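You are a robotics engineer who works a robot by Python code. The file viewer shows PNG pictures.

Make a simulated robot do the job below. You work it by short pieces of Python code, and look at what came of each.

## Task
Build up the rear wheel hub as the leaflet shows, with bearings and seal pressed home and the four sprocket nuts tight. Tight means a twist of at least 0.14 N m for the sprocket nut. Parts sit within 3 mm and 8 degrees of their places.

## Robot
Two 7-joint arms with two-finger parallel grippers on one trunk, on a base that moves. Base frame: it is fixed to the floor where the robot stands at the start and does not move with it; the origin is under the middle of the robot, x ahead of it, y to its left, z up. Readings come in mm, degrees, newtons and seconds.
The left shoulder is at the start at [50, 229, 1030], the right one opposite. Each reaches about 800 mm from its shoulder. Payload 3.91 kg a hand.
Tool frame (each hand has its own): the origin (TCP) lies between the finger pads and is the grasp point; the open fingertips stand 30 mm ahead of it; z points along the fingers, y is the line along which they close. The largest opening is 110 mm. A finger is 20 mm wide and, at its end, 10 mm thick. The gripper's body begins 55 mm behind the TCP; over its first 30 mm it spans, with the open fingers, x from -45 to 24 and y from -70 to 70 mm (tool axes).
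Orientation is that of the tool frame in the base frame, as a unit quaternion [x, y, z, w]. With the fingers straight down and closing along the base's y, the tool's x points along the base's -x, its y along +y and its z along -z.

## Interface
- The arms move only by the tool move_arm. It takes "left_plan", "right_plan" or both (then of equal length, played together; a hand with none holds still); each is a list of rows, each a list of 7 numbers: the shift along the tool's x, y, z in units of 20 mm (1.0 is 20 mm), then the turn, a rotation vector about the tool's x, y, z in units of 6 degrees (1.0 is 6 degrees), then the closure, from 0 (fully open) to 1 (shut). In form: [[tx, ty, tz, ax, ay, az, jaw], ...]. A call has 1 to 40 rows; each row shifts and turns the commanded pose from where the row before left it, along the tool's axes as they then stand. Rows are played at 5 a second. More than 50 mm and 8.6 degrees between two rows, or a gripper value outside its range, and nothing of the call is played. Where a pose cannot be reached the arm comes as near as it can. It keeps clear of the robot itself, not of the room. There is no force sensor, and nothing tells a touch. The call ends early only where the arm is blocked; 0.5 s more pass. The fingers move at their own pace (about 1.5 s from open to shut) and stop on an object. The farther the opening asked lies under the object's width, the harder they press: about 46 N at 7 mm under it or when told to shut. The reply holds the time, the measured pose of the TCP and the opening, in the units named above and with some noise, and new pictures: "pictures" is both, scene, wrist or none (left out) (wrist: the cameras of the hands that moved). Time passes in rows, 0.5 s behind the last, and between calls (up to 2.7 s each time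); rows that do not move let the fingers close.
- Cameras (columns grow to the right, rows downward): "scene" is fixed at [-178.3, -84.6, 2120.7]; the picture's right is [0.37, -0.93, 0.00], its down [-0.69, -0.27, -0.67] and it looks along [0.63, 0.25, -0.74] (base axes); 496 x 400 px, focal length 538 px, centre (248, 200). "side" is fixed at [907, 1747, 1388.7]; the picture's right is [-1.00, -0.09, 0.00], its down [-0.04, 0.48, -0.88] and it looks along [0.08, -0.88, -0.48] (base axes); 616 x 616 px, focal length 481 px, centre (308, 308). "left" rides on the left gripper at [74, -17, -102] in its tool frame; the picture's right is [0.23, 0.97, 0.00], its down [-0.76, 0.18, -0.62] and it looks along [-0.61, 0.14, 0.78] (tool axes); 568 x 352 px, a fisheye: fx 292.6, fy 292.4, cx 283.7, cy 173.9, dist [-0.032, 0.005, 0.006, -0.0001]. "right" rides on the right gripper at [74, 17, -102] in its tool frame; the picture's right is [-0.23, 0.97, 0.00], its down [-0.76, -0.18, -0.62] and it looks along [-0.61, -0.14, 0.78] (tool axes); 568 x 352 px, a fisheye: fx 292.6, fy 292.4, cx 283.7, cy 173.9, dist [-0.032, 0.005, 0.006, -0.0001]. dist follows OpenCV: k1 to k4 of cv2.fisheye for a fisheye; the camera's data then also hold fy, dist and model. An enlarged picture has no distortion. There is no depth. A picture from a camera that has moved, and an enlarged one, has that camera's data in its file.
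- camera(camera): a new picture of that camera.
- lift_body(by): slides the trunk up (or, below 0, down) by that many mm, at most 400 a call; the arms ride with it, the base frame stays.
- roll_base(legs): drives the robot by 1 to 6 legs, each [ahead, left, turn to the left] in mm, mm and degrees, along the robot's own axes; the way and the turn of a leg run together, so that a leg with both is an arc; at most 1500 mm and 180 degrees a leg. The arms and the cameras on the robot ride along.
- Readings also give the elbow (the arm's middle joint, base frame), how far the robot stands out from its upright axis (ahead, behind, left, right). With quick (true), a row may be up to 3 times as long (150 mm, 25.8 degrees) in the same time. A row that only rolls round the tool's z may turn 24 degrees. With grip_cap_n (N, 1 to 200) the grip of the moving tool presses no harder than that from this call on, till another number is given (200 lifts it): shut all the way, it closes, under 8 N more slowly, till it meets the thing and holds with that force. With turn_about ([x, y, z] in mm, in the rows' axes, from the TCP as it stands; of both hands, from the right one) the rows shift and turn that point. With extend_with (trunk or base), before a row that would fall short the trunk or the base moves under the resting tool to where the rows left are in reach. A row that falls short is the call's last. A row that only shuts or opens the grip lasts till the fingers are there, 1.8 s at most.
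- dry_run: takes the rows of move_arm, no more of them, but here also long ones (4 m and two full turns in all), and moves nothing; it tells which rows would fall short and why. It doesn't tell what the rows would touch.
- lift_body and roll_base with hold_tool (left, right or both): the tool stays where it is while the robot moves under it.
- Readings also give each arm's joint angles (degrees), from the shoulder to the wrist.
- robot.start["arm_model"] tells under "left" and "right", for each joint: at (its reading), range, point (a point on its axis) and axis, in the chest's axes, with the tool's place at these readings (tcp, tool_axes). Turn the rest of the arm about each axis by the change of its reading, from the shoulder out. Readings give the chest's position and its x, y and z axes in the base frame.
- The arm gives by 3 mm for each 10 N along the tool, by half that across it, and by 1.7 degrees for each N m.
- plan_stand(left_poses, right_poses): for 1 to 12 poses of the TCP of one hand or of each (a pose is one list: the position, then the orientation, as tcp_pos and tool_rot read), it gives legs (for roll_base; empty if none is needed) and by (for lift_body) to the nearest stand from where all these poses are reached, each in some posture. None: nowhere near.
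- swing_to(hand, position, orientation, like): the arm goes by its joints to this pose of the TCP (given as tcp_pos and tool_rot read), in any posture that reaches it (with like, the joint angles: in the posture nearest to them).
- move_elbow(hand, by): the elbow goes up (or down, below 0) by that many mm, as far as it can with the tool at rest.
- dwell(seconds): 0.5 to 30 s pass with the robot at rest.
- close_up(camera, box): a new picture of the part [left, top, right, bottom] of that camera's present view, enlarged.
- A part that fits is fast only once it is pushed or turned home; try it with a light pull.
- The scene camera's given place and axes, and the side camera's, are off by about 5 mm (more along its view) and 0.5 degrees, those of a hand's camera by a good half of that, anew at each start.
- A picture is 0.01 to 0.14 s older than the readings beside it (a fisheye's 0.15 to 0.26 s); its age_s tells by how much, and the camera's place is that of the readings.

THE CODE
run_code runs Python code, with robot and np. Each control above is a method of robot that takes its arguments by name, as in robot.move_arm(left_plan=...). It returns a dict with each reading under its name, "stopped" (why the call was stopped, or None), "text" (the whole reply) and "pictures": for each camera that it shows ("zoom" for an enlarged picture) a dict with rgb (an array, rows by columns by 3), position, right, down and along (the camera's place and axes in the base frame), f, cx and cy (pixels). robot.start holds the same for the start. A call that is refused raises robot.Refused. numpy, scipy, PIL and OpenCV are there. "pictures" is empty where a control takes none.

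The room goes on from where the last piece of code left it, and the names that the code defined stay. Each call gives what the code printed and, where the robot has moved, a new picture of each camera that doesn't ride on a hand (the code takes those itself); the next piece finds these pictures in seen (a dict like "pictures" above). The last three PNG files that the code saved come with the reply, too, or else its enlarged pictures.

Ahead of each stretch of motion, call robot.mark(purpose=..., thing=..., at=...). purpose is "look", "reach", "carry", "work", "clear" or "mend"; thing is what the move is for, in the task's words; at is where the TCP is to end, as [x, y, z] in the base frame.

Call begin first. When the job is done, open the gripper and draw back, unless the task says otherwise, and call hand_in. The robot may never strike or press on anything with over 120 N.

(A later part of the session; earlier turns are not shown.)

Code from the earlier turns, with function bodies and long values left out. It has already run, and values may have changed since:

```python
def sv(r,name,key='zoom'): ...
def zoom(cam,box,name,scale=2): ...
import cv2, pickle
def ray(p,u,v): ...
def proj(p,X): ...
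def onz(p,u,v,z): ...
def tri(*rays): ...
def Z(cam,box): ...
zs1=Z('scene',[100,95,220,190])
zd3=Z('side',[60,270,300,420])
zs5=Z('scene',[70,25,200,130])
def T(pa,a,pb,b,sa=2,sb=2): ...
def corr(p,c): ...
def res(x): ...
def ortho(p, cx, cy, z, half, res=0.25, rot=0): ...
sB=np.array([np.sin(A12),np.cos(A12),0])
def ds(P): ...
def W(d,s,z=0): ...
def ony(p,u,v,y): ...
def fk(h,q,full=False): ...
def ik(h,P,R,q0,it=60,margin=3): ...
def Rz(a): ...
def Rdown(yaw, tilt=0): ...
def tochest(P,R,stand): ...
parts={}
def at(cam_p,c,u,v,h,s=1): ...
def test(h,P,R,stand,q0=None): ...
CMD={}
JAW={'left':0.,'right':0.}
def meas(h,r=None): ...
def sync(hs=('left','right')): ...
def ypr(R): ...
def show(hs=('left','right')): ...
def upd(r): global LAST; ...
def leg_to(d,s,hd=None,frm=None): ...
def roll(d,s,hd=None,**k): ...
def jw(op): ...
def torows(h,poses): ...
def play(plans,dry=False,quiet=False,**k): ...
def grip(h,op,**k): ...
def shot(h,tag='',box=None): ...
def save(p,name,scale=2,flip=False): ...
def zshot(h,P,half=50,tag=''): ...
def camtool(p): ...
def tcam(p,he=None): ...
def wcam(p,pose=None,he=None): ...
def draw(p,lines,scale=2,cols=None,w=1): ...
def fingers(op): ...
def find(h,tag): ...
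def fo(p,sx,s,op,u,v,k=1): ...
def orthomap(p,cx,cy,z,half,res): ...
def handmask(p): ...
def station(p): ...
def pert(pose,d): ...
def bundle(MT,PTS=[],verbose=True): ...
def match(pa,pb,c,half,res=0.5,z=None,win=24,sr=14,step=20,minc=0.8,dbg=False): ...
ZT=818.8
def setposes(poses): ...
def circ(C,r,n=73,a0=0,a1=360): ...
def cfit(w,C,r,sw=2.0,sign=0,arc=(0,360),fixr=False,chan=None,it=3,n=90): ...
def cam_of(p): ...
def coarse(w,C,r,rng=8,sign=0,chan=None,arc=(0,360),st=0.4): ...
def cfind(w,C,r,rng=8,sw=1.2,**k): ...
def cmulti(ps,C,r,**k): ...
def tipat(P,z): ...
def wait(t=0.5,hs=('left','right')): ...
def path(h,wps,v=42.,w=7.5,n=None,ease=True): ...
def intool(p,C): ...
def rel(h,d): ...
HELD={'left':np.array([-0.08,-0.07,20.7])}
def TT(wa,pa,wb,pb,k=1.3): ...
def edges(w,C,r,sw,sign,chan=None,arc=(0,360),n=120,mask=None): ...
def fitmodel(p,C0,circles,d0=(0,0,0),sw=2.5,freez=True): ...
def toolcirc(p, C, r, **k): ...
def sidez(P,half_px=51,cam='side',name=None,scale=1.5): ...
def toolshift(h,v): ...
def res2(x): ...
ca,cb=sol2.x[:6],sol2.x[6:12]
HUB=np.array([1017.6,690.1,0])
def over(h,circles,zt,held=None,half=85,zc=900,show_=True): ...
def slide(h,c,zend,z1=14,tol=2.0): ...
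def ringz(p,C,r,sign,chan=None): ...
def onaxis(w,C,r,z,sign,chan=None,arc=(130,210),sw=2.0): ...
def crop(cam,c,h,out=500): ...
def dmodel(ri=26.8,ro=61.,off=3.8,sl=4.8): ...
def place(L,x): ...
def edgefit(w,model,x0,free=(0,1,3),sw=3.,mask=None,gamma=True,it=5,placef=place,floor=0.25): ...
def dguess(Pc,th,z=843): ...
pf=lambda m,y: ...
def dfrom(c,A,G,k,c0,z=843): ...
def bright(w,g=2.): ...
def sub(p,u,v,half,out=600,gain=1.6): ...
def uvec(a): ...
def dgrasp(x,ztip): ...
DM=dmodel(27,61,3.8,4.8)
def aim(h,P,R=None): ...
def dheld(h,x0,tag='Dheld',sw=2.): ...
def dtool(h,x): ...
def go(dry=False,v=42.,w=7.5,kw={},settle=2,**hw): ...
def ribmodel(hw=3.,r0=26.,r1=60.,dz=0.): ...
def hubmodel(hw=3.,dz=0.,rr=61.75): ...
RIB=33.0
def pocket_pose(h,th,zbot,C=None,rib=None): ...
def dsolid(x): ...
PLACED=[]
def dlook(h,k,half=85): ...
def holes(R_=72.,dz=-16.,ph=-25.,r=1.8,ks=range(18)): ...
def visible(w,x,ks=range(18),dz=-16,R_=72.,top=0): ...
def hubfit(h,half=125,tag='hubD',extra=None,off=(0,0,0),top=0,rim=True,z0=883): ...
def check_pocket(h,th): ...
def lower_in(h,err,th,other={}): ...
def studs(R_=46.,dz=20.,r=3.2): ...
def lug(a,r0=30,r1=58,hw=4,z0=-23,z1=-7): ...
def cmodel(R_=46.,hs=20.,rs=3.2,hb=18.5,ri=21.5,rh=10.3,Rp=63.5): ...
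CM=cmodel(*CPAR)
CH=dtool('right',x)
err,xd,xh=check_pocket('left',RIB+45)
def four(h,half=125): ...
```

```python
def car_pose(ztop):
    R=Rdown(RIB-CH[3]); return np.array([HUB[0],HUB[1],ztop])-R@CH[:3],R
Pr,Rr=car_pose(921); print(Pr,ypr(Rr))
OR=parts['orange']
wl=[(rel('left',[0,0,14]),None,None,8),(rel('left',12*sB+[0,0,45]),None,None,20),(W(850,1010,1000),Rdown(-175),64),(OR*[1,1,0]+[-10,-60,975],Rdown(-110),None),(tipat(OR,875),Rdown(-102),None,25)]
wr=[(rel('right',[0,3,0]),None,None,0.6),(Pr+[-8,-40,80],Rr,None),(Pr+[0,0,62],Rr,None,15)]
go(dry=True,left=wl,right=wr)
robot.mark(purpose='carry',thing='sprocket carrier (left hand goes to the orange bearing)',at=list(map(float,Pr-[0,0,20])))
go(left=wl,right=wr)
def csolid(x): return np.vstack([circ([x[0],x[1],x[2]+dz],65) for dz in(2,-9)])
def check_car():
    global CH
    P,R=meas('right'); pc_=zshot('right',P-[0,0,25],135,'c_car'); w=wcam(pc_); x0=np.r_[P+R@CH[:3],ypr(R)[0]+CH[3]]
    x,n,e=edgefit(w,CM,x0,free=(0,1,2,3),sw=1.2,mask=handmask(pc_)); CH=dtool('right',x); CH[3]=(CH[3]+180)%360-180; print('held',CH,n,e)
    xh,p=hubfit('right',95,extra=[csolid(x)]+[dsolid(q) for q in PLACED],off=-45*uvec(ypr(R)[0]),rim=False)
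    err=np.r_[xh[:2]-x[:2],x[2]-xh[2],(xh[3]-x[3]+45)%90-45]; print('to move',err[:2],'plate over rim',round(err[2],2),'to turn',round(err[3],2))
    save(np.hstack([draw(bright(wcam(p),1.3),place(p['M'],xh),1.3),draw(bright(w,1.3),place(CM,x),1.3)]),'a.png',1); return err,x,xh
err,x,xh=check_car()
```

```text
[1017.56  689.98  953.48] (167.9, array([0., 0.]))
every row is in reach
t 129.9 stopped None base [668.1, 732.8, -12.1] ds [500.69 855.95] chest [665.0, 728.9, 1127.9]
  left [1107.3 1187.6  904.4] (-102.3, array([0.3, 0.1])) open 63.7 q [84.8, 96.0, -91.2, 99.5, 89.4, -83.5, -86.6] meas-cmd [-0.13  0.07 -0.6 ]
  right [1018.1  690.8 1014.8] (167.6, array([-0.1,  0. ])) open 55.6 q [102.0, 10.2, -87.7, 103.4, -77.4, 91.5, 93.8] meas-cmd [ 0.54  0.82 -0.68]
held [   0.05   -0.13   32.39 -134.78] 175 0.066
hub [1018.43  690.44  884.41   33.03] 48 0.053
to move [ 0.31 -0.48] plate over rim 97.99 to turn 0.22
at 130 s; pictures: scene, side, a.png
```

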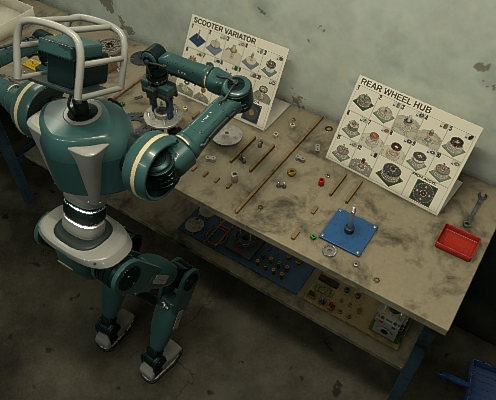

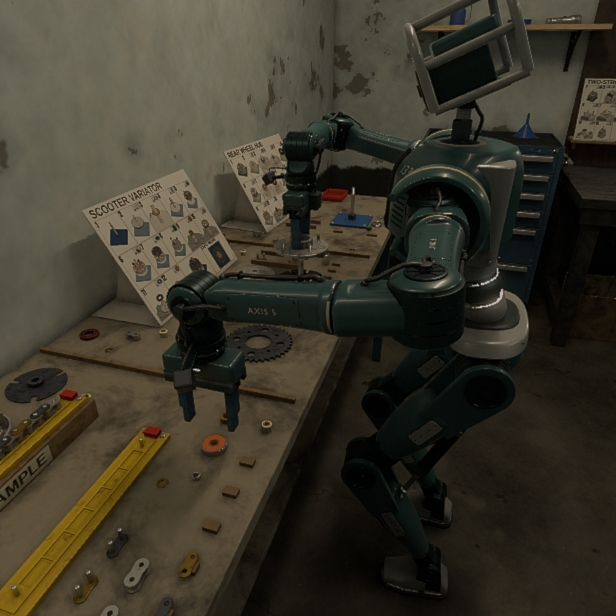

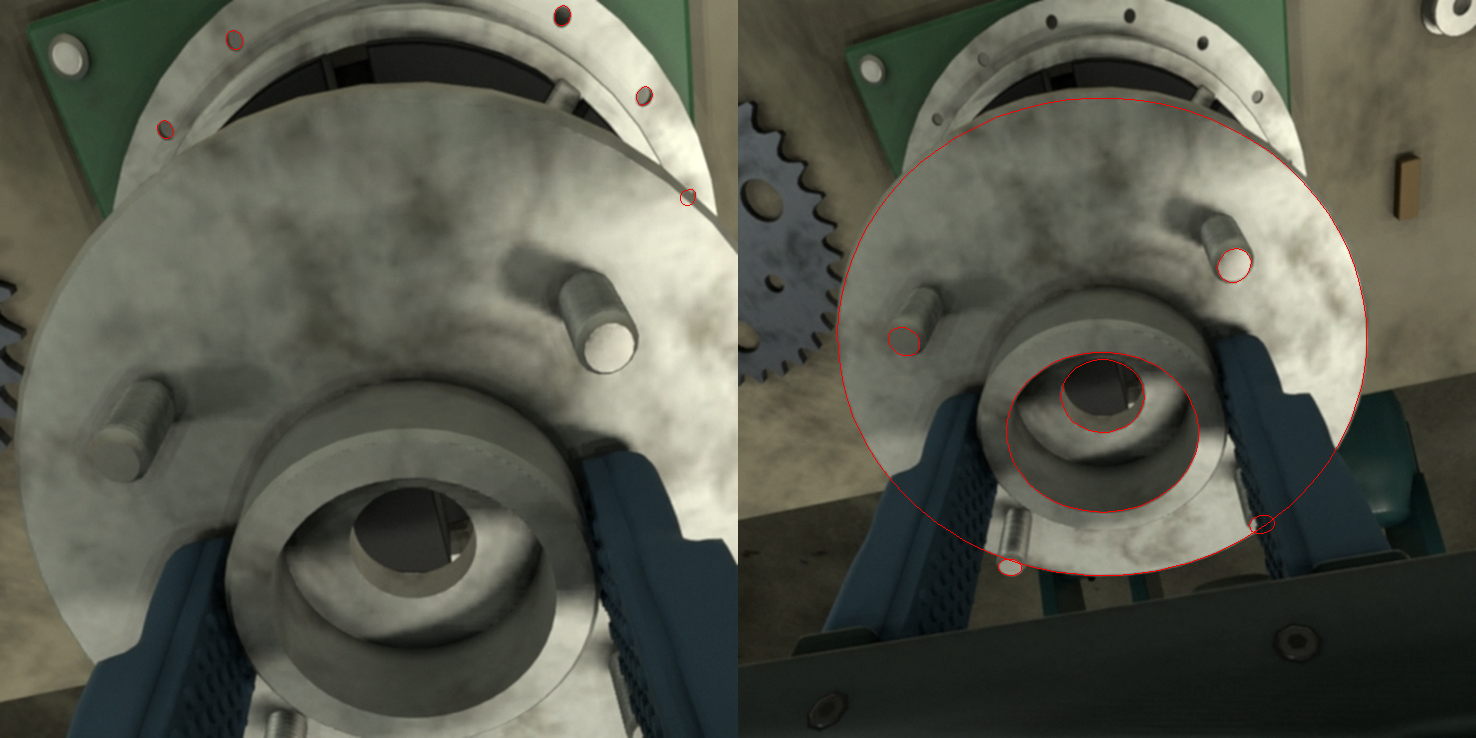

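```python
po=zshot('left',OR,60,'or'); w=wcam(po)
cO,rr,e=cfind(w,OR,6.4,sign=1); print(cO,rr,e)
for r_,sg,ch in((17.5,-1,(1,0,-1)),(9,1,(1,0,-1)),(20.3,-1,None)): print(cfit(w,cO,r_,sw=1.5,sign=sg,chan=ch))
save(draw(w,[circ(cO,6.4),circ(cO,21),circ([cO[0],cO[1],ZT],21)],1.3),'b.png',1)
Pl,_=aim('left',tipat(cO,826.3))
go(right=[(rel('right',[0.3,-0.4,-35]),Rz(0.2)@CMD['right'][1],None,14),(rel('right',[0.3,-0.4,-60]),None,None,7)],left=[(Pl+[0,0,20],None,None,10),(Pl,None,None,6)])
err,x,xh=check_car()
```

```text
[1107.74 1186.44  831.71] 6.306601379642149 0.005546214896252177
(array([1107.76, 1186.6 ,  831.71]), np.float64(17.499110187414207), 0.014441560783895468)
(array([1107.73, 1186.65,  831.71]), np.float64(8.871720664583876), 0.010628789636596636)
(array([1107.73, 1186.43,  831.71]), np.float64(20.086650264649677), 0.016151158304959168)
t 132.0 stopped None base [668.1, 732.8, -12.1] ds [500.69 855.95] chest [665.1, 729.0, 1127.7]
  right [1017.3  688.3  956. ] (168.2, array([-0.1, -0.1])) open 55.6 q [97.4, 10.4, -93.9, 105.4, -83.6, 85.7, 94.2] meas-cmd [-0.56 -1.28  0.52]
  left [1109.5 1187.3  857.9] (-102.3, array([0.3, 0.1])) open 63.7 q [80.1, 94.1, -95.3, 97.8, 88.5, -74.8, -86.3] meas-cmd [1.63 0.93 1.  ]
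held [  -0.01   -0.14   32.47 -134.7 ] 179 0.081
hub [1018.01  689.11  884.43   33.1 ] 53 0.04
to move [0.77 0.73] plate over rim 39.1 to turn -0.39
at 132 s; pictures: scene, side, b.png, a.png
```

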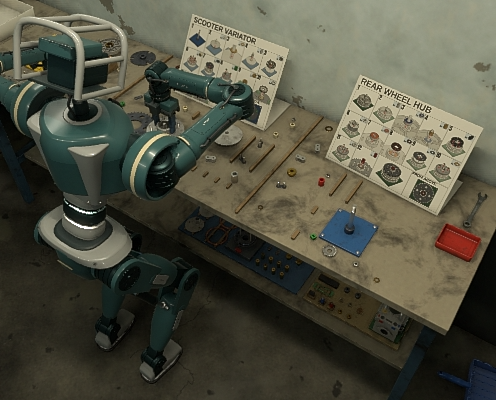

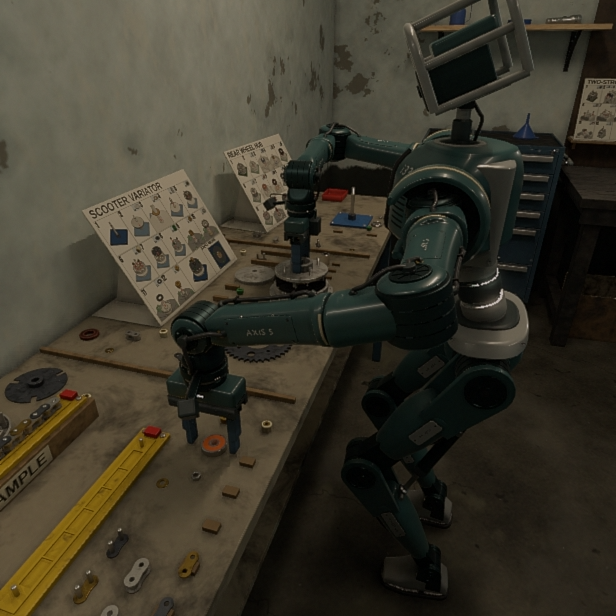

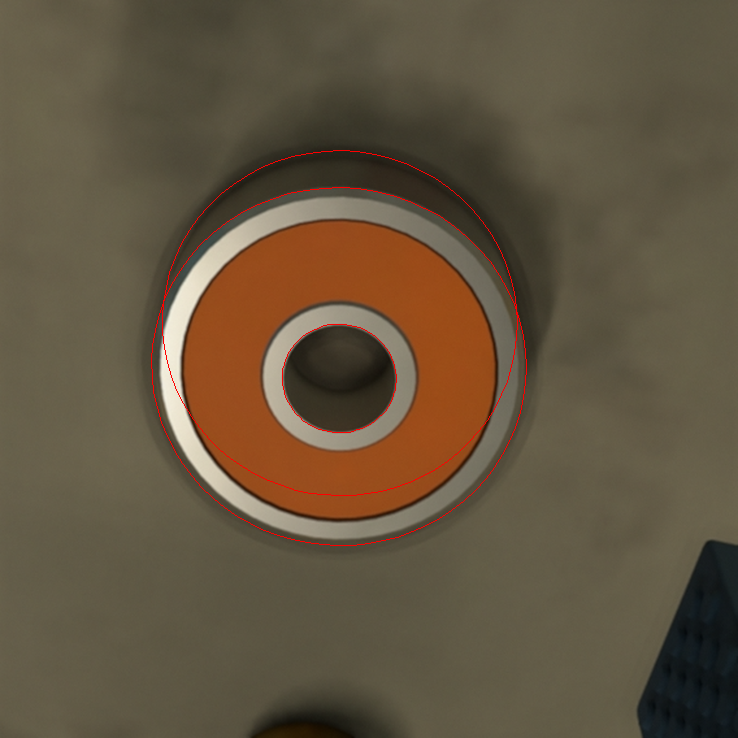

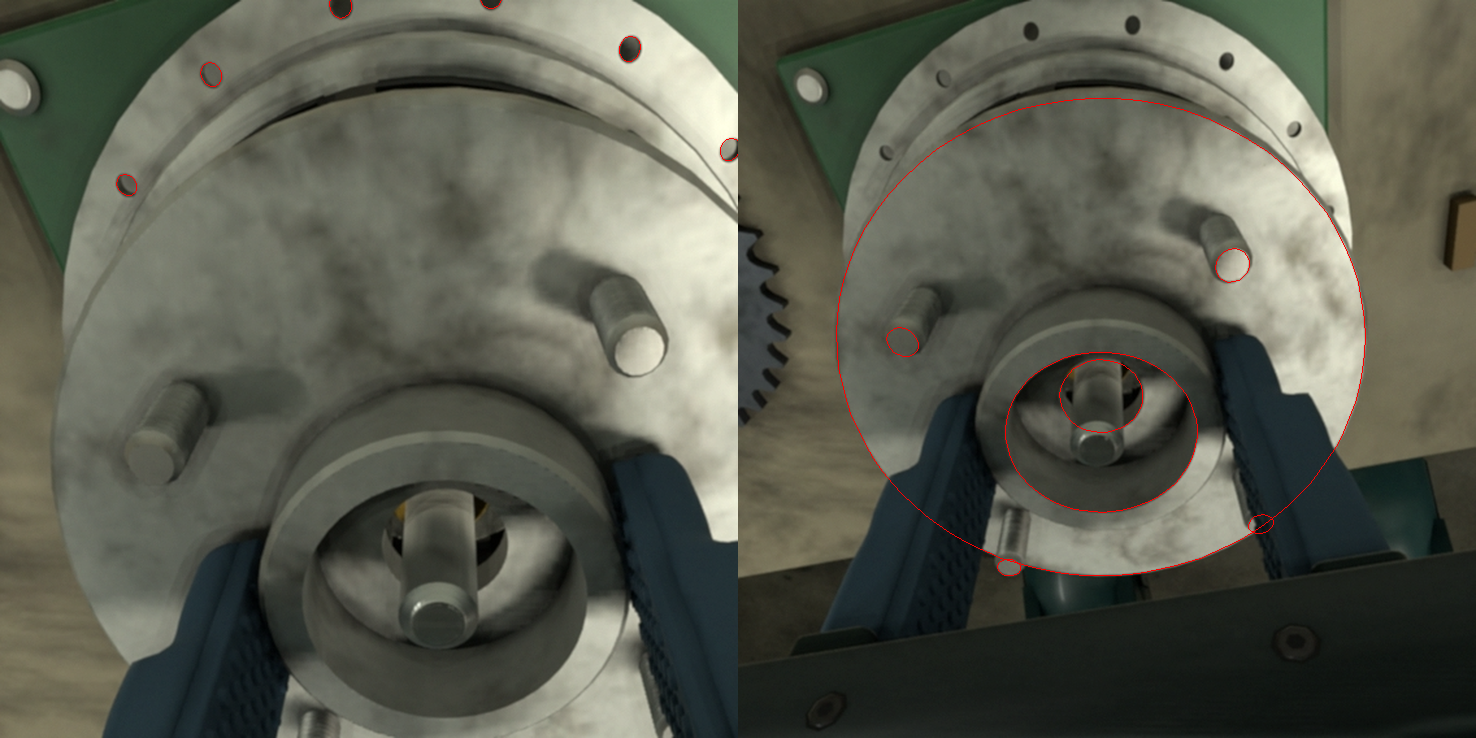

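```python
robot.mark(purpose='carry',thing='sprocket carrier',at=[1017.8,689.5,934])
def axle_tip(h,z=945):
    p=zshot(h,HUB+[0,0,z],22,'tip'); w=wcam(p); P,R=meas(h)
    c,r_,e=cfind(w,HUB+[0,0,z],3.6,sign=1,rng=3,sw=0.6); return p,c,r_,e
go(right=[(rel('right',[0.77,0.73,-3.5]),Rz(-0.35)@CMD['right'][1],None,1.3)])
err,x,xh=check_car()
p,c,r_,e=axle_tip('right',946.3); print(c,r_,e,c[:2]-x[:2]); save(draw(wcam(p),[circ(c,r_),circ([x[0],x[1],946.3],3.6)],1,cols=[(255,0,0),(0,255,0)]),'b.png',1)
```

```text
t 133.3 stopped None base [668.1, 732.8, -12.1] ds [500.69 855.95] chest [665.1, 729.0, 1127.7]
  right [1018.2  691.4  951.8] (167.6, array([-0.1, -0.1])) open 55.6 q [97.0, 10.1, -94.2, 105.0, -84.0, 85.4, 94.7] meas-cmd [-0.43  1.09 -0.18]
held [  -0.02   -0.14   32.42 -134.8 ] 178 0.074
hub [1017.82  691.18  884.08   33.05] 55 0.038
to move [-0.32 -0.31] plate over rim 35.3 to turn 0.25
[1017.86  691.05  946.3 ] 3.9727677701577706 0.014751587330521732 [-0.28 -0.44]
at 133 s; pictures: scene, side, a.png, b.png
```

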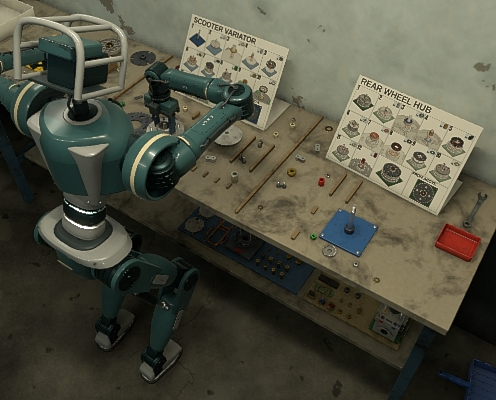

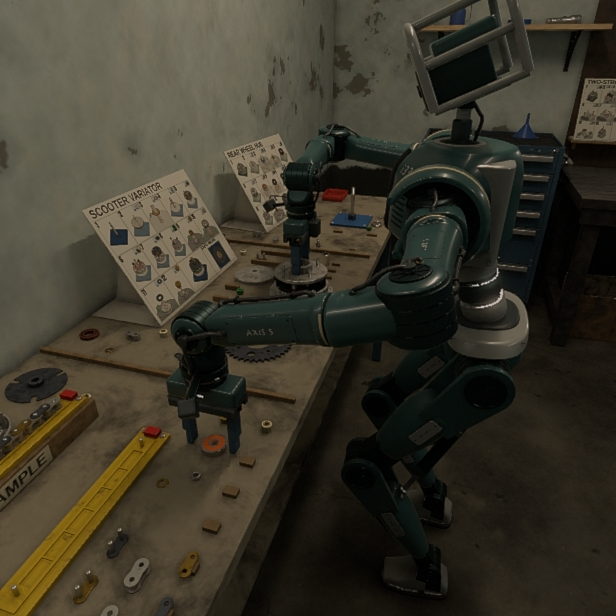

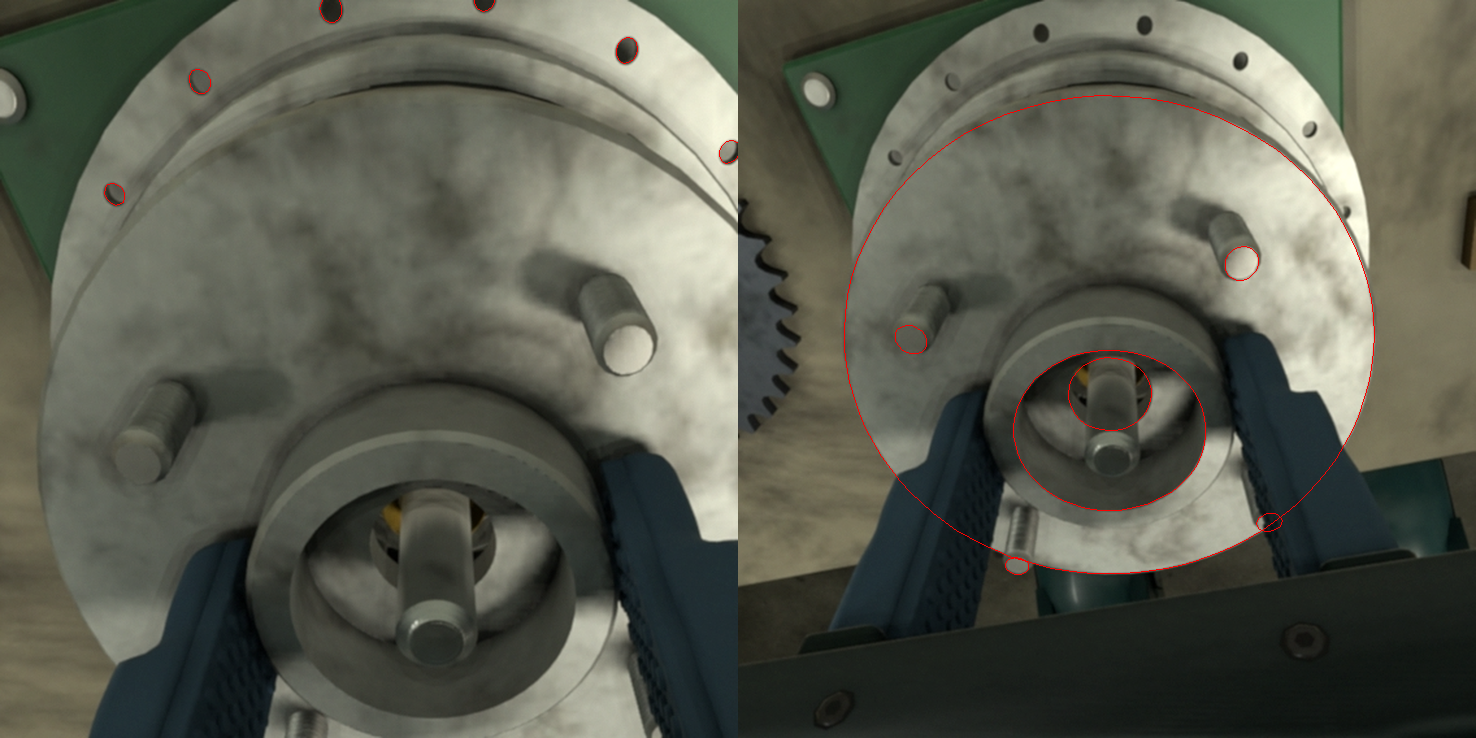

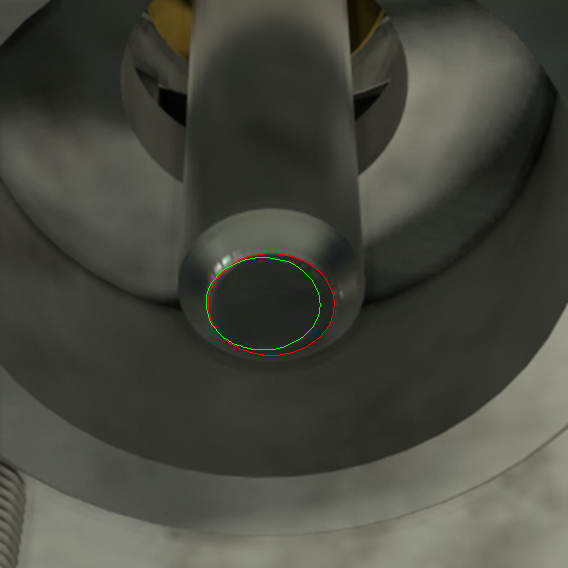

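```python
go(right=[(rel('right',[-0.25,-0.3,-1]),Rz(0.15)@CMD['right'][1],None,1),(rel('right',[-0.25,-0.3,-7.5]),None,None,2)])
err,x,xh=check_car()
p,c,r_,e=axle_tip('right',xh[2]+62.2); print(c,r_,e,c[:2]-x[:2])
```

```text
t 134.8 stopped None base [668.1, 732.8, -12.1] ds [500.69 855.95] chest [665.1, 729.0, 1127.7]
  right [1019.2  689.6  943.7] (167.6, array([-0.1, -0.1])) open 55.6 q [96.4, 10.1, -94.9, 105.0, -84.9, 84.8, 94.7] meas-cmd [ 0.82 -0.41 -0.78]
held [  -0.     -0.14   32.48 -134.64] 178 0.071
hub [1019.    689.92  883.24   32.98] 54 0.043
to move [-0.16  0.24] plate over rim 27.98 to turn 0.02
[1019.03  689.82  945.44] 3.9760375341146608 0.014635961393464347 [-0.13  0.14]
at 135 s; pictures: scene, side, a.png
```

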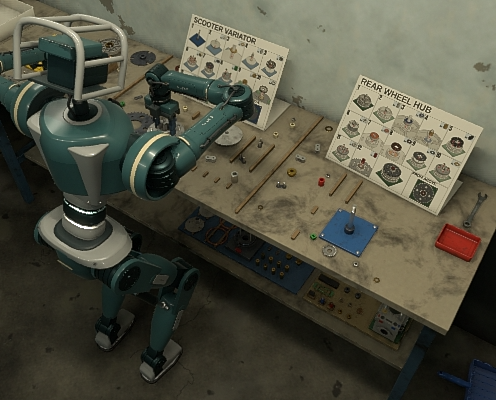

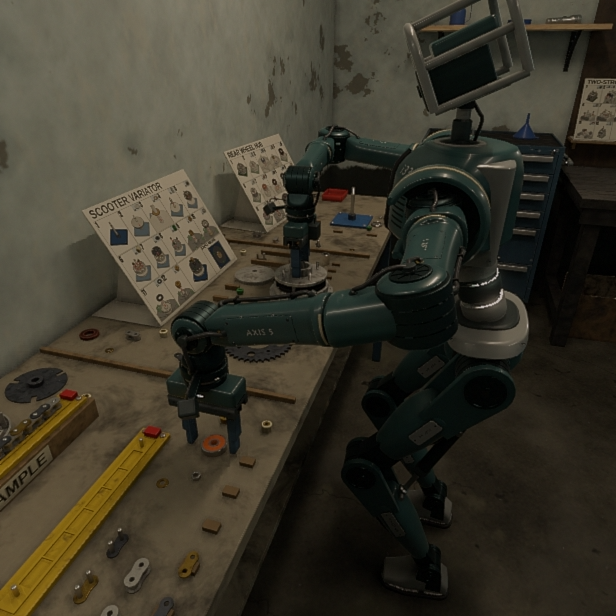

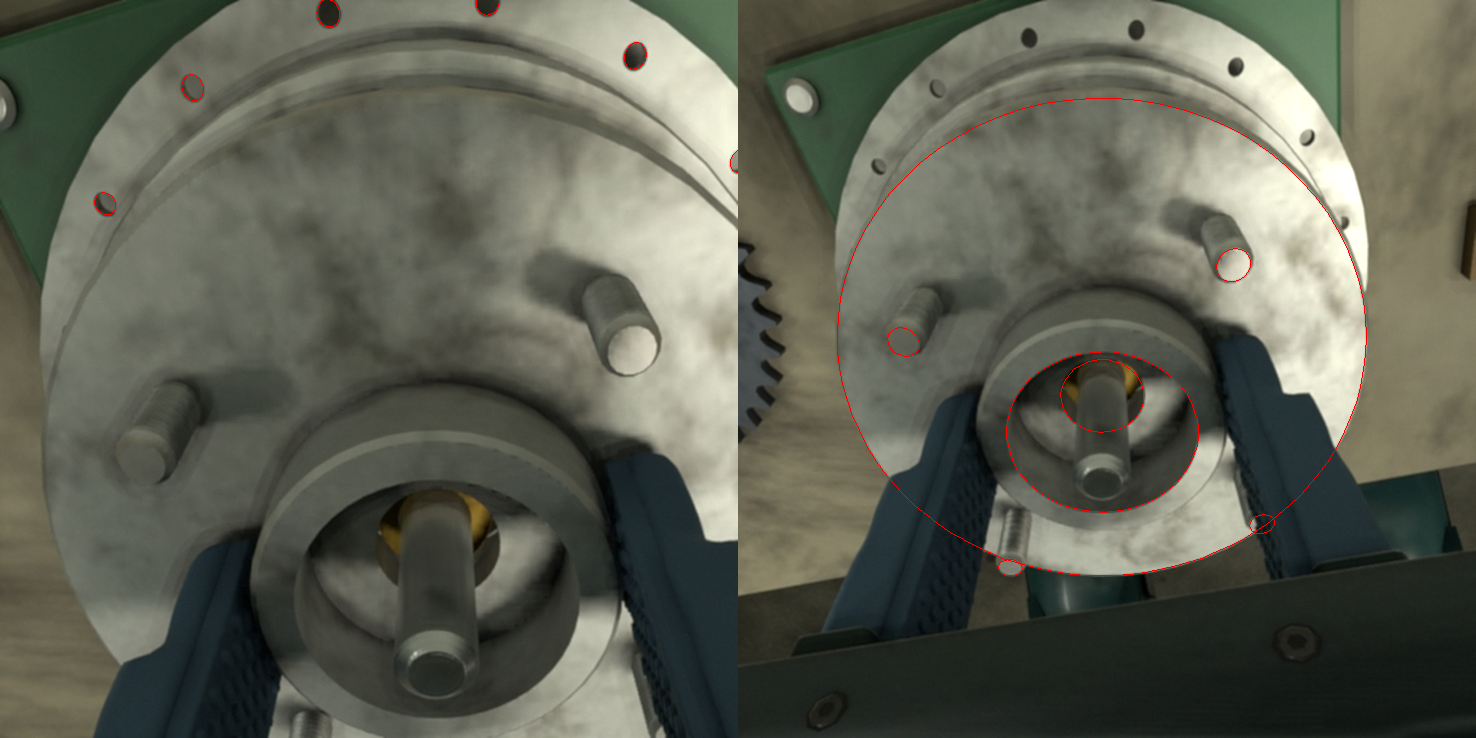

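```python
go(right=[(rel('right',[-0.12,0.15,-4]),None,None,1.5),(rel('right',[-0.12,0.15,-14]),None,None,2.5)])
err,x,xh=check_car()
```

```text
t 136.9 stopped None base [668.1, 732.8, -12.1] ds [500.69 855.95] chest [664.5, 728.9, 1127.8]
  right [1017.6  688.9  933.8] (167.7, array([0. , 0.1])) open 55.6 q [95.3, 10.2, -95.8, 105.2, -86.2, 83.9, 94.9] meas-cmd [-0.66 -1.26  3.32]
held [  -0.01   -0.08   32.51 -134.63] 174 0.081
hub [1017.6   689.27  883.08   33.17] 54 0.045
to move [-0.02  0.23] plate over rim 18.21 to turn 0.1
at 137 s; pictures: scene, side, a.png
```

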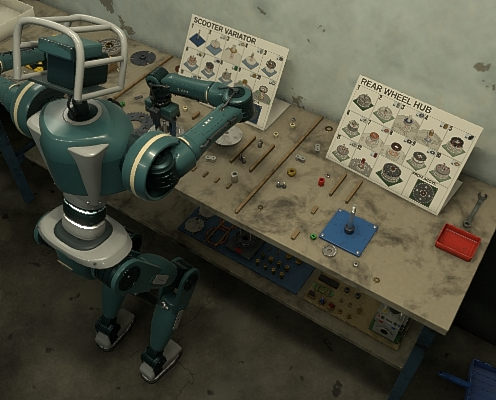

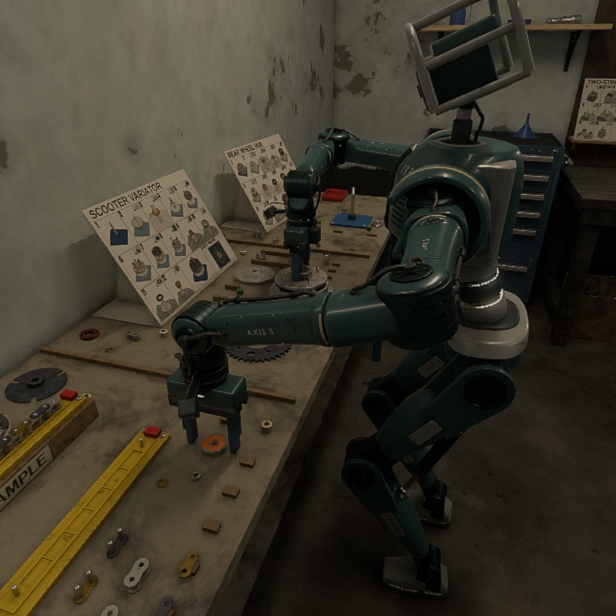

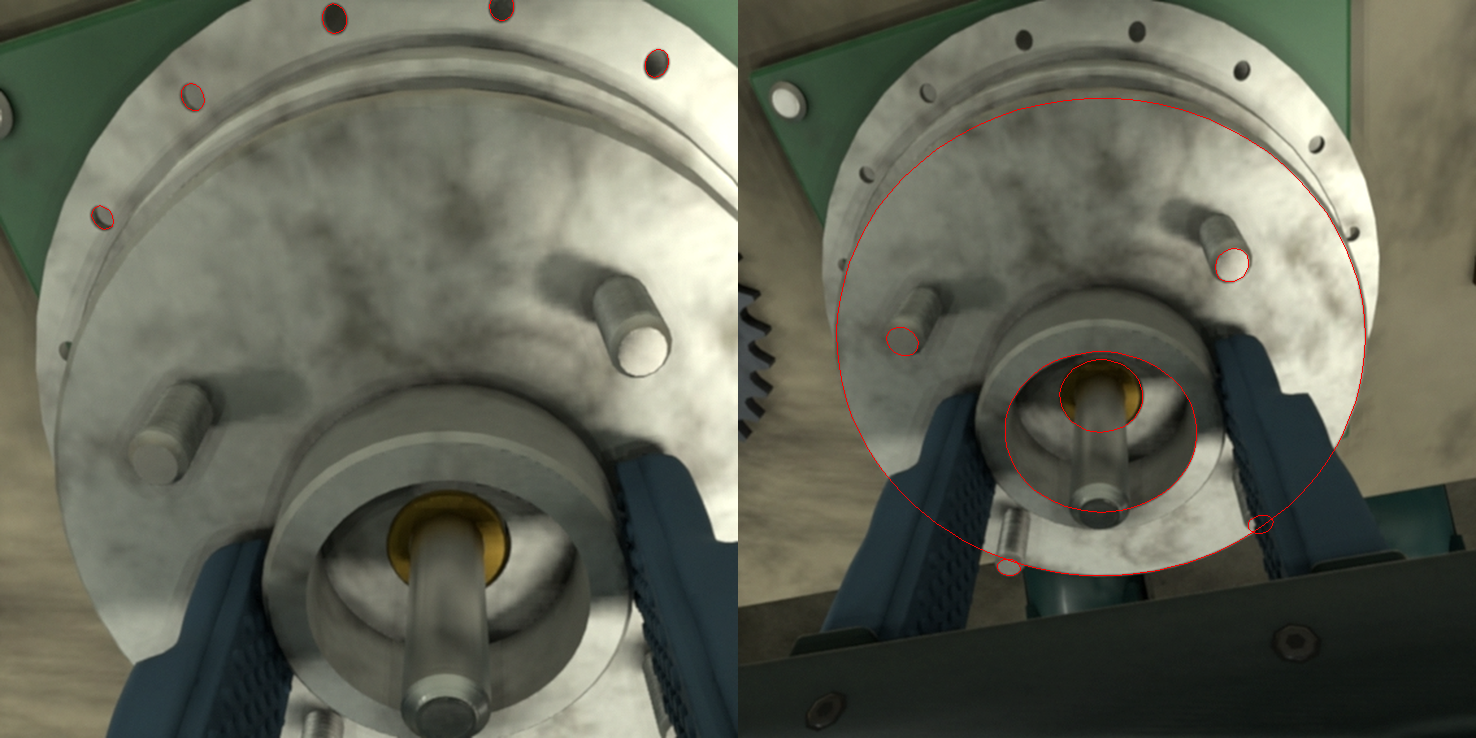

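```python
CARR=np.array([HUB[0],HUB[1],901.2,RIB-0.1])
po=zshot('left',cO,60,'or2'); d,n,e=fitmodel(po,cO,[(831.7,6.35,1),(831.3,17.6,-1,(1,0,-1)),(831.7,20.15,-1)],sw=3); print(d,n,e,intool(po,cO+d))
SP=parts['spr']
ims=[np.clip(ortho(cam_of(q),SP[0],SP[1],825,100,0.25)*1.6,0,255).astype(np.uint8) for q in (corr(zs1,ca),corr(zd3,cb))]
save(np.hstack(ims),'a.png',1)
for nm,(u,v) in {'back1':(0,575),'back2':(165,465),'stand':(290,378)}.items(): print(nm,ds(at(zd3,cb,u,v,0,2)))
for nm,(u,v) in {'divider end':(785,240),'back':(620,165),'back':(350,55)}.items(): print(nm,ds(at(zs5,ca,u,v,0,2)))
pw=sidez(parts['seal'],60); save(bright(pw,2),'b.png',1.6)
```

```text
[1.06 0.68 0.5 ] [120, 120, 64] 0.009 [-0.19 -0.38 25.89]
back1 [1324.   1186.88]
back2 [1321.16 1083.01]
stand [1321.21  989.11]
divider end [1319.81 1248.44]
back [1326.1  1582.27]
at 137 s; pictures: a.png, b.png
```

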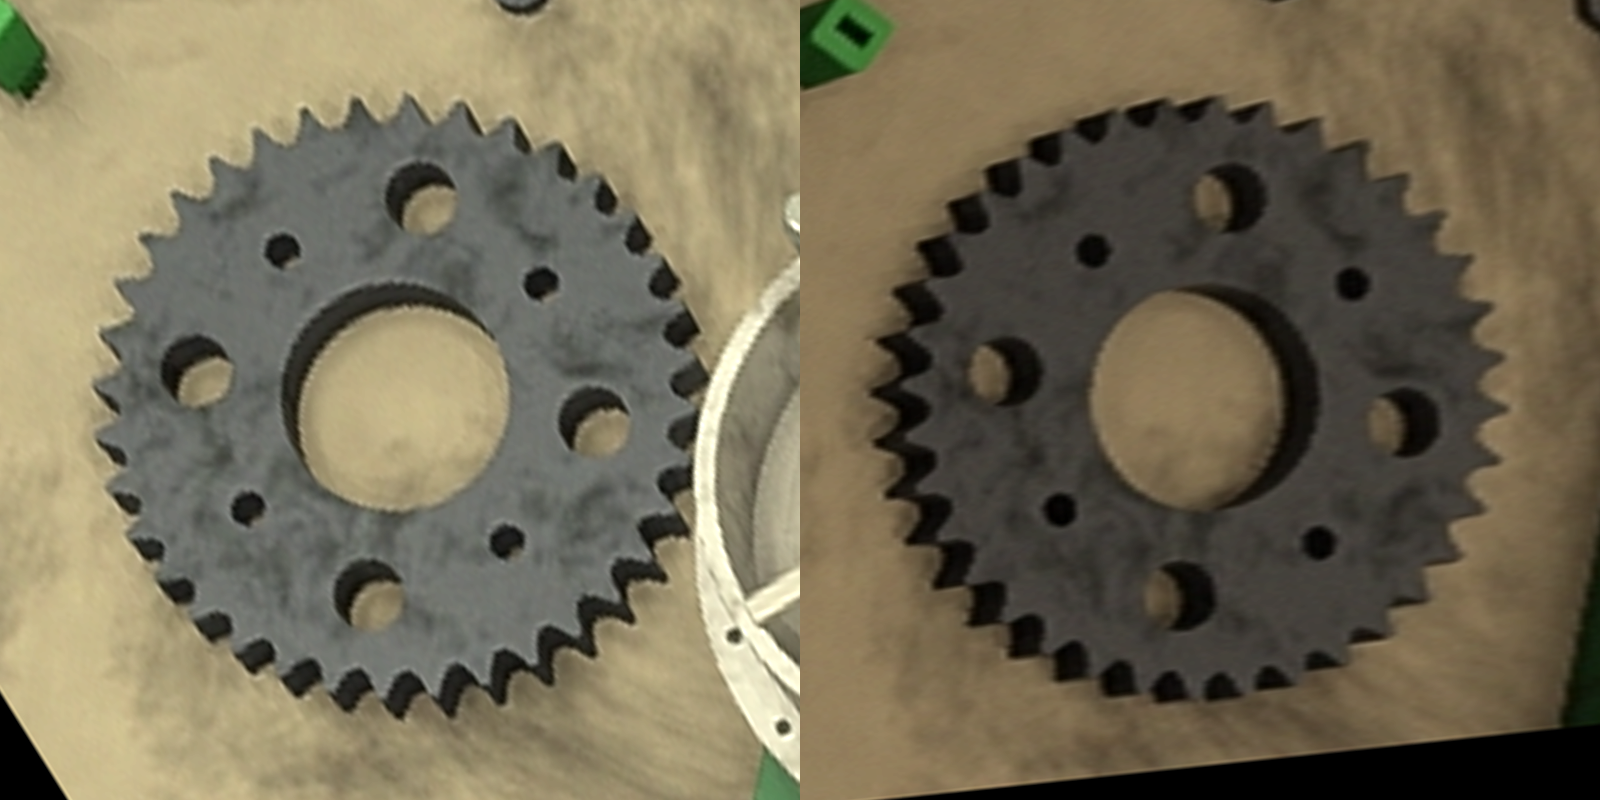

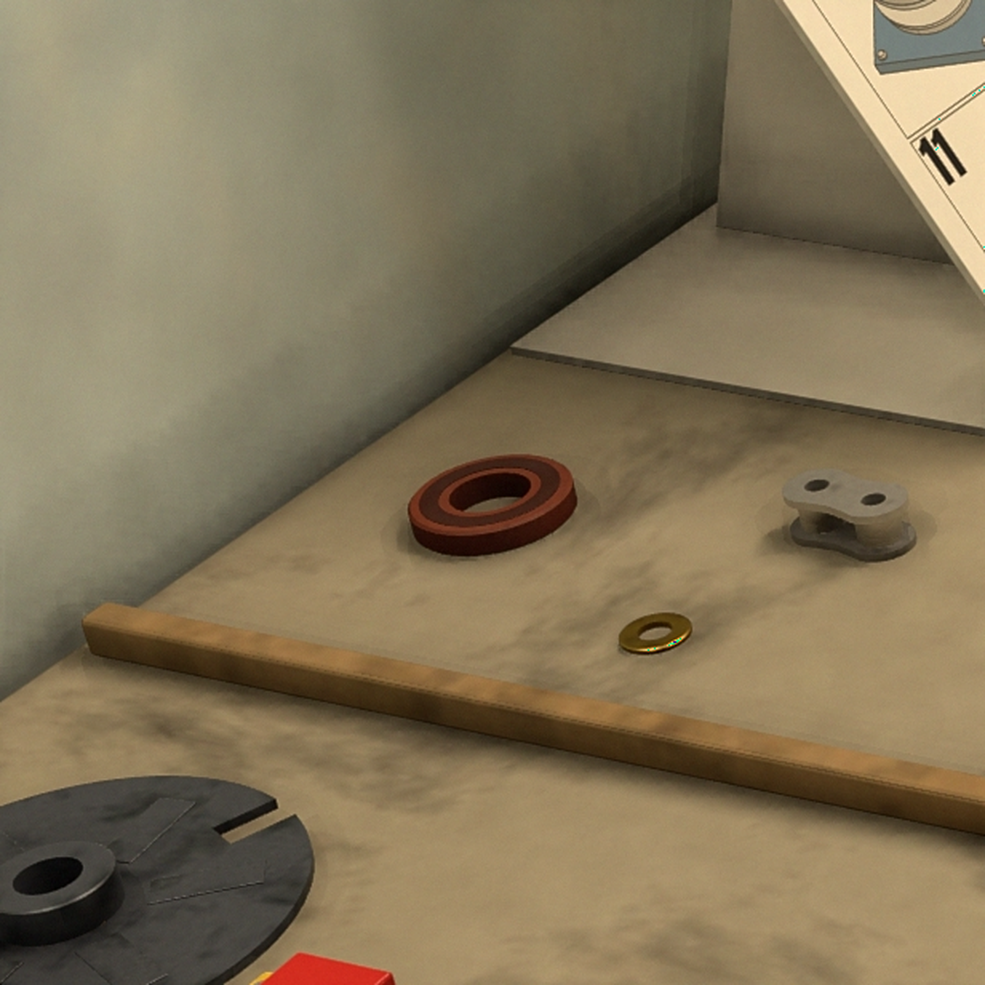

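```python
robot.mark(purpose='clear',thing='sprocket carrier (left hand grips the orange bearing)',at=list(map(float,meas('right')[0]+[0,0,60])))
Pl=rel('left',[-0.4,0,-1.6]); Rl=CMD['left'][1]; Pr=rel('right',[0,0,2.5]); Rr=CMD['right'][1]
play({'left':[(Pl,Rl,JAW['left']),(Pl,Rl,JAW['left']),(Pl,Rl,1.0)],'right':[(Pr,Rr,JAW['right']),(Pr,Rr,JAW['right']),(Pr,Rr,jw(70))]})
ORC=[(0,6.37,1),(-0.4,17.63,-1,(1,0,-1))]
def held_stack(h,C,circles,half=60,sw=2.):
    """centre of a held round part in the tool frame; circles are (dz up, r, sign[, chan])"""
    P,R=meas(h); Cw=P+R@np.array(C); p=zshot(h,Cw,half,'held'); p['opening']=p['opening']+5
    d,n,e=fitmodel(p,Cw,[(Cw[2]+c[0],)+tuple(c[1:]) for c in circles],sw=sw); out=intool(p,Cw+d); print('held',out,n,e); return out,p
HELD['left'],p=held_stack('left',[0,0,24.5],ORC)
Pl=HUB+[0,0,945+6+13+HELD['left'][2]]-Rl@(HELD['left']*[1,1,0])
wr=[(rel('right',[0,0,60]),None,None,20),(W(835,790,1015),Rdown(-170),40),(W(820,640,1030),Rdown(-102),None)]
wl=[(rel('left',[0,-3,45]),None,None,15),(W(845,1200,985),None,None,25),(Pl+[0,50,25],Rdown(-102),None,25),(Pl,None,None,12)]
go(dry=True,left=wl,right=wr)
```

```text
t 138.5 stopped None base [668.1, 732.8, -12.1] ds [500.69 855.95] chest [664.9, 729.1, 1127.7]
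  left [1109.6 1187.1  855.1] (-102.3, array([0.3, 0.1])) open 40.8 q [79.8, 94.1, -95.4, 97.9, 88.4, -74.4, -86.2] meas-cmd [ 2.13  0.73 -0.2 ]
  right [1018.4  690.8  933.1] (167.6, array([0. , 0.1])) open 69.4 q [95.3, 10.1, -95.9, 105.3, -86.3, 83.7, 95.0] meas-cmd [0.14 0.64 0.12]
held [-0.4  -0.07 23.88] [120, 106] 0.011
every row is in reach
at 139 s; pictures: scene, side, 395_zoom.png
```

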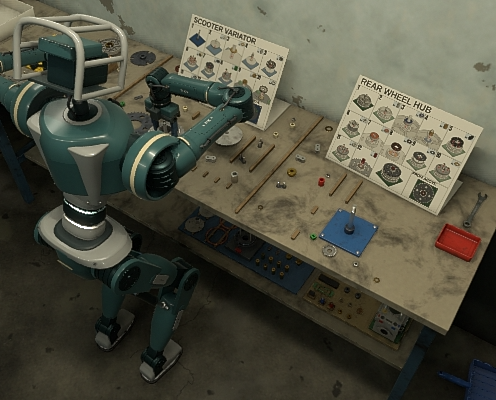

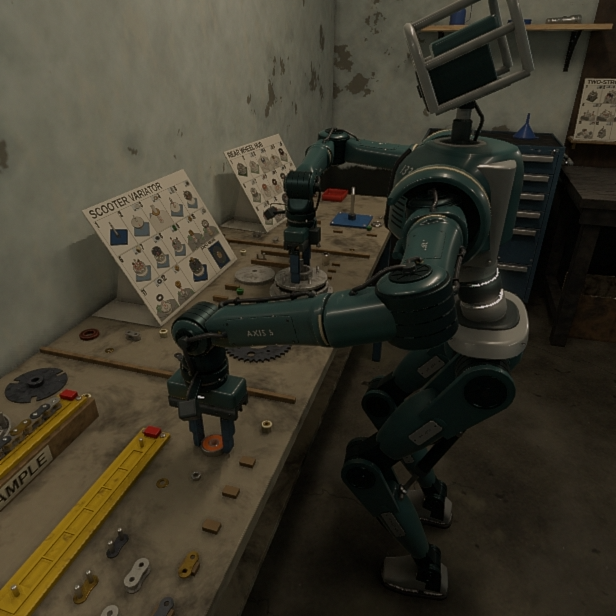

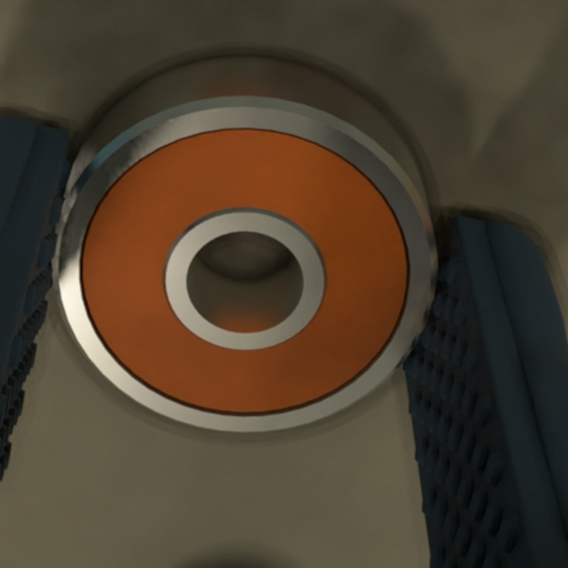

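```python
robot.mark(purpose='carry',thing='orange bearing',at=[1017.6,690.1,951])
go(left=wl,right=wr)
def carfit(h,half=125,extra=[],M=None,z=901.2,tag='carfit'):
    p=zshot(h,HUB+[0,0,905]-15*uvec(ypr(meas(h)[1])[0]),half,tag); w=wcam(p); m=handmask(p)
    for L in extra: cv2.fillConvexPoly(m,cv2.convexHull(np.clip(proj(w,L),-2e4,2e4).astype(np.int32)),1)
    M=M or CM; x,n,e=edgefit(w,M,[HUB[0],HUB[1],z,CARR[3]],free=(0,1,2,3),sw=2.5,mask=cv2.dilate(m,np.ones((5,5),np.uint8))); print('carrier',x,n,e)
    save(draw(bright(w,1.3),place(M,x),1.6),'a.png',1); return x,p
def hsolid(h,r,ht):
    P,R=meas(h); C=P+R@HELD[h]; return np.vstack([circ(C,r),circ(C-[0,0,ht],r)])
HELD['left'],p=held_stack('left',HELD['left'],ORC)
x,p=carfit('left',110,[hsolid('left',21.5,13)]); t=intool(p,[x[0],x[1],x[2]+43.8]); print('axle top in tool',t)
q=sidez(HUB+[0,0,945]); save(sub(q,308,308,110,600,1.8),'b.png',1)
```

```text
t 145.2 stopped None base [668.1, 732.9, -12.1] ds [500.67 856.05] chest [665.3, 728.1, 1129.7]
  left [1017.7  691.4  989.2] (-102.3, array([0.3, 0.1])) open 40.8 q [97.9, 23.9, -88.8, 115.1, 98.3, -91.1, 1.1] meas-cmd [-0.05  0.92  1.32]
  right [ 935.9  456.3 1029.3] (-102.0, array([ 0.2, -0. ])) open 40.4 q [96.6, 59.9, -77.0, 131.7, -74.9, 101.6, -16.3] meas-cmd [ 0.52  1.26 -0.7 ]
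held [-0.5  -0.08 23.94] [120, 107] 0.006
carrier [1018.8   689.72  902.48   32.76] 125 0.089
axle top in tool [-1.48  1.26 42.92]
at 145 s; pictures: scene, side, a.png, b.png
```

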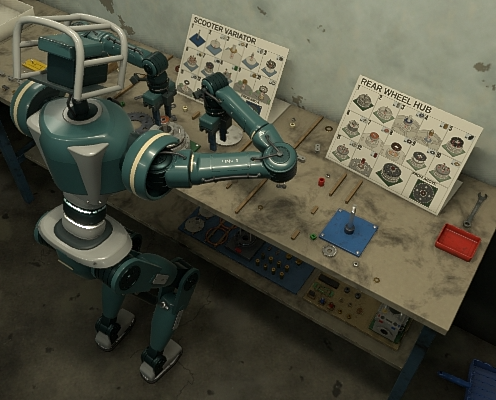

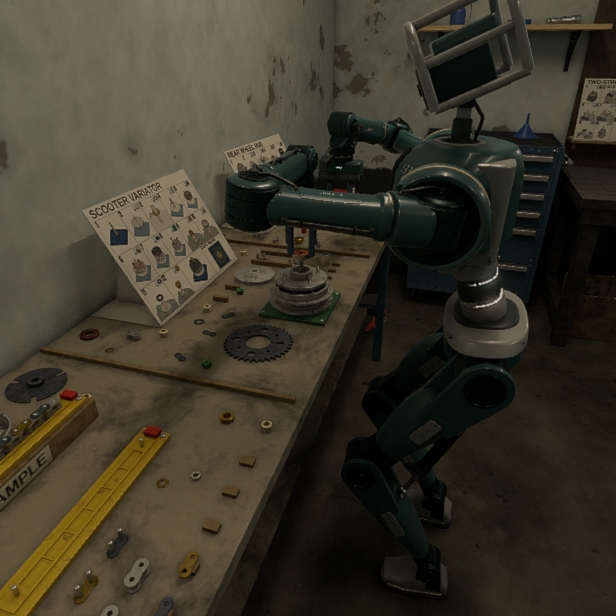

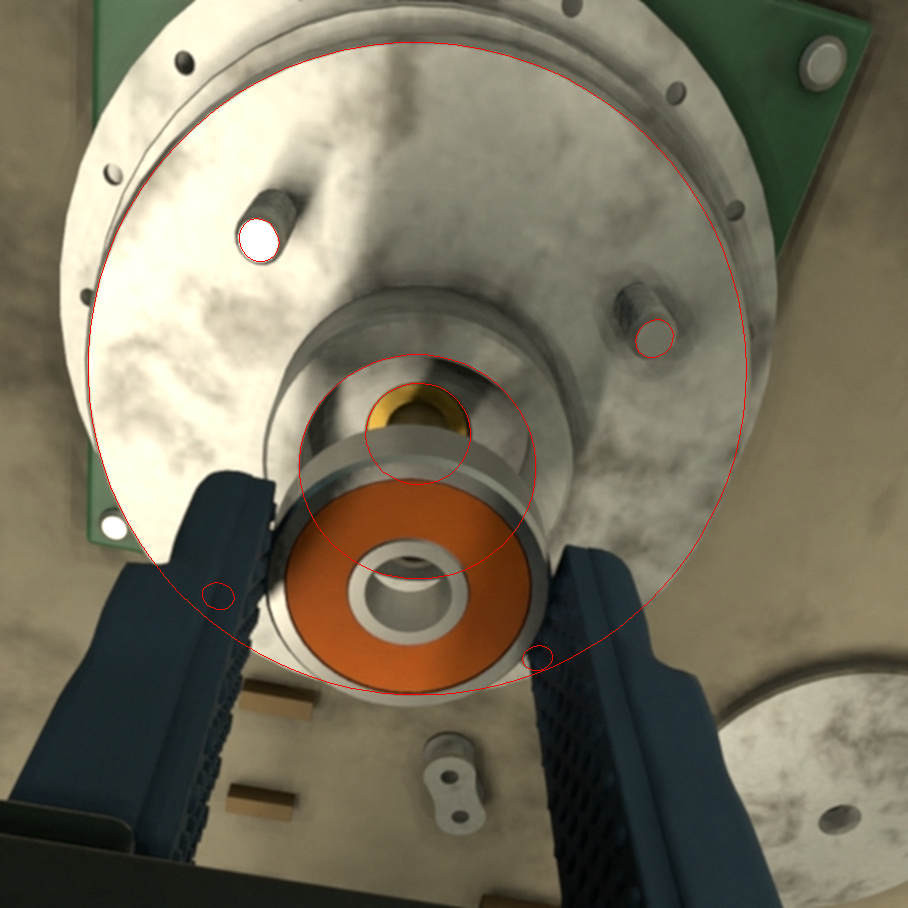

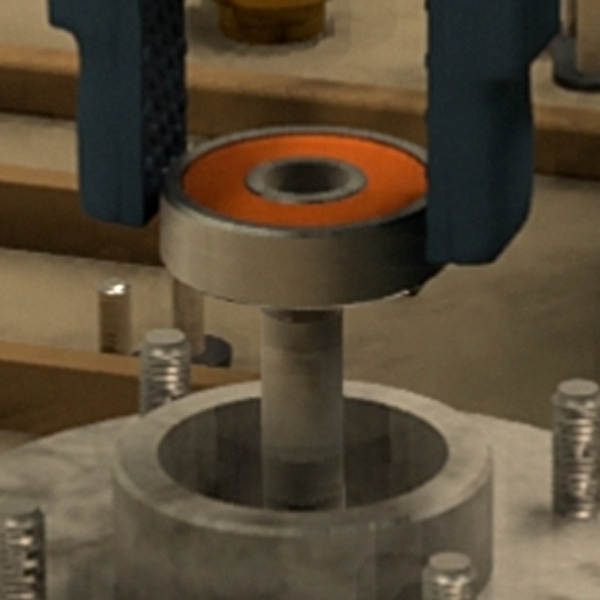

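```python
ok=slide('left',np.array([0.9,-1.2,0]),951.9,z1=15)
p=zshot('left',HUB+[0,0,922],70,'or_in')
if ok and abs(meas('left')[0][2]-951.9)<2.5:
    grip('left',50)
p2=zshot('left',HUB+[0,0,922],70,'or_in2'); w=wcam(p2)
print('mouth',onaxis(w,HUB,21.34,920.5,1,arc=(40,120)),'orange',onaxis(w,HUB,17.63,916,-1,(1,0,-1),arc=(200,320),sw=3))
save(np.hstack([p['rgb'],p2['rgb']]),'a.png',1.3)
```

```text
t 146.6 stopped None base [668.1, 732.8, -12.1] ds [500.69 855.95] chest [665.4, 728.0, 1129.7]
  left [1017.6  689.6  972.6] (-102.3, array([0.3, 0.1])) open 40.8 q [96.2, 23.8, -90.1, 115.2, 96.1, -89.9, 1.2] meas-cmd [-1.05  0.32 -0.28]
t 147.9 stopped None base [668.2, 732.8, -12.1] ds [500.79 855.98] chest [665.3, 728.1, 1129.7]
  left [1018.   689.4  951. ] (-102.3, array([0.1, 0.1])) open 40.8 q [94.0, 23.8, -91.9, 115.4, 93.2, -88.3, 1.3] meas-cmd [-0.65  0.12  0.42]
t 148.5 stopped None base [668.1, 732.8, -12.1] ds [500.69 855.95] chest [665.1, 728.1, 1129.7]
  left [1017.8  689.5  951.1] (-102.3, array([0.1, 0.1])) open 49.9 q [94.0, 23.8, -91.8, 115.4, 93.2, -88.3, 1.3] meas-cmd [-0.85  0.22  0.52]
mouth (np.float64(925.03), 0.183) orange (np.float64(916.03), 0.067)
at 149 s; pictures: scene, side, a.png
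```

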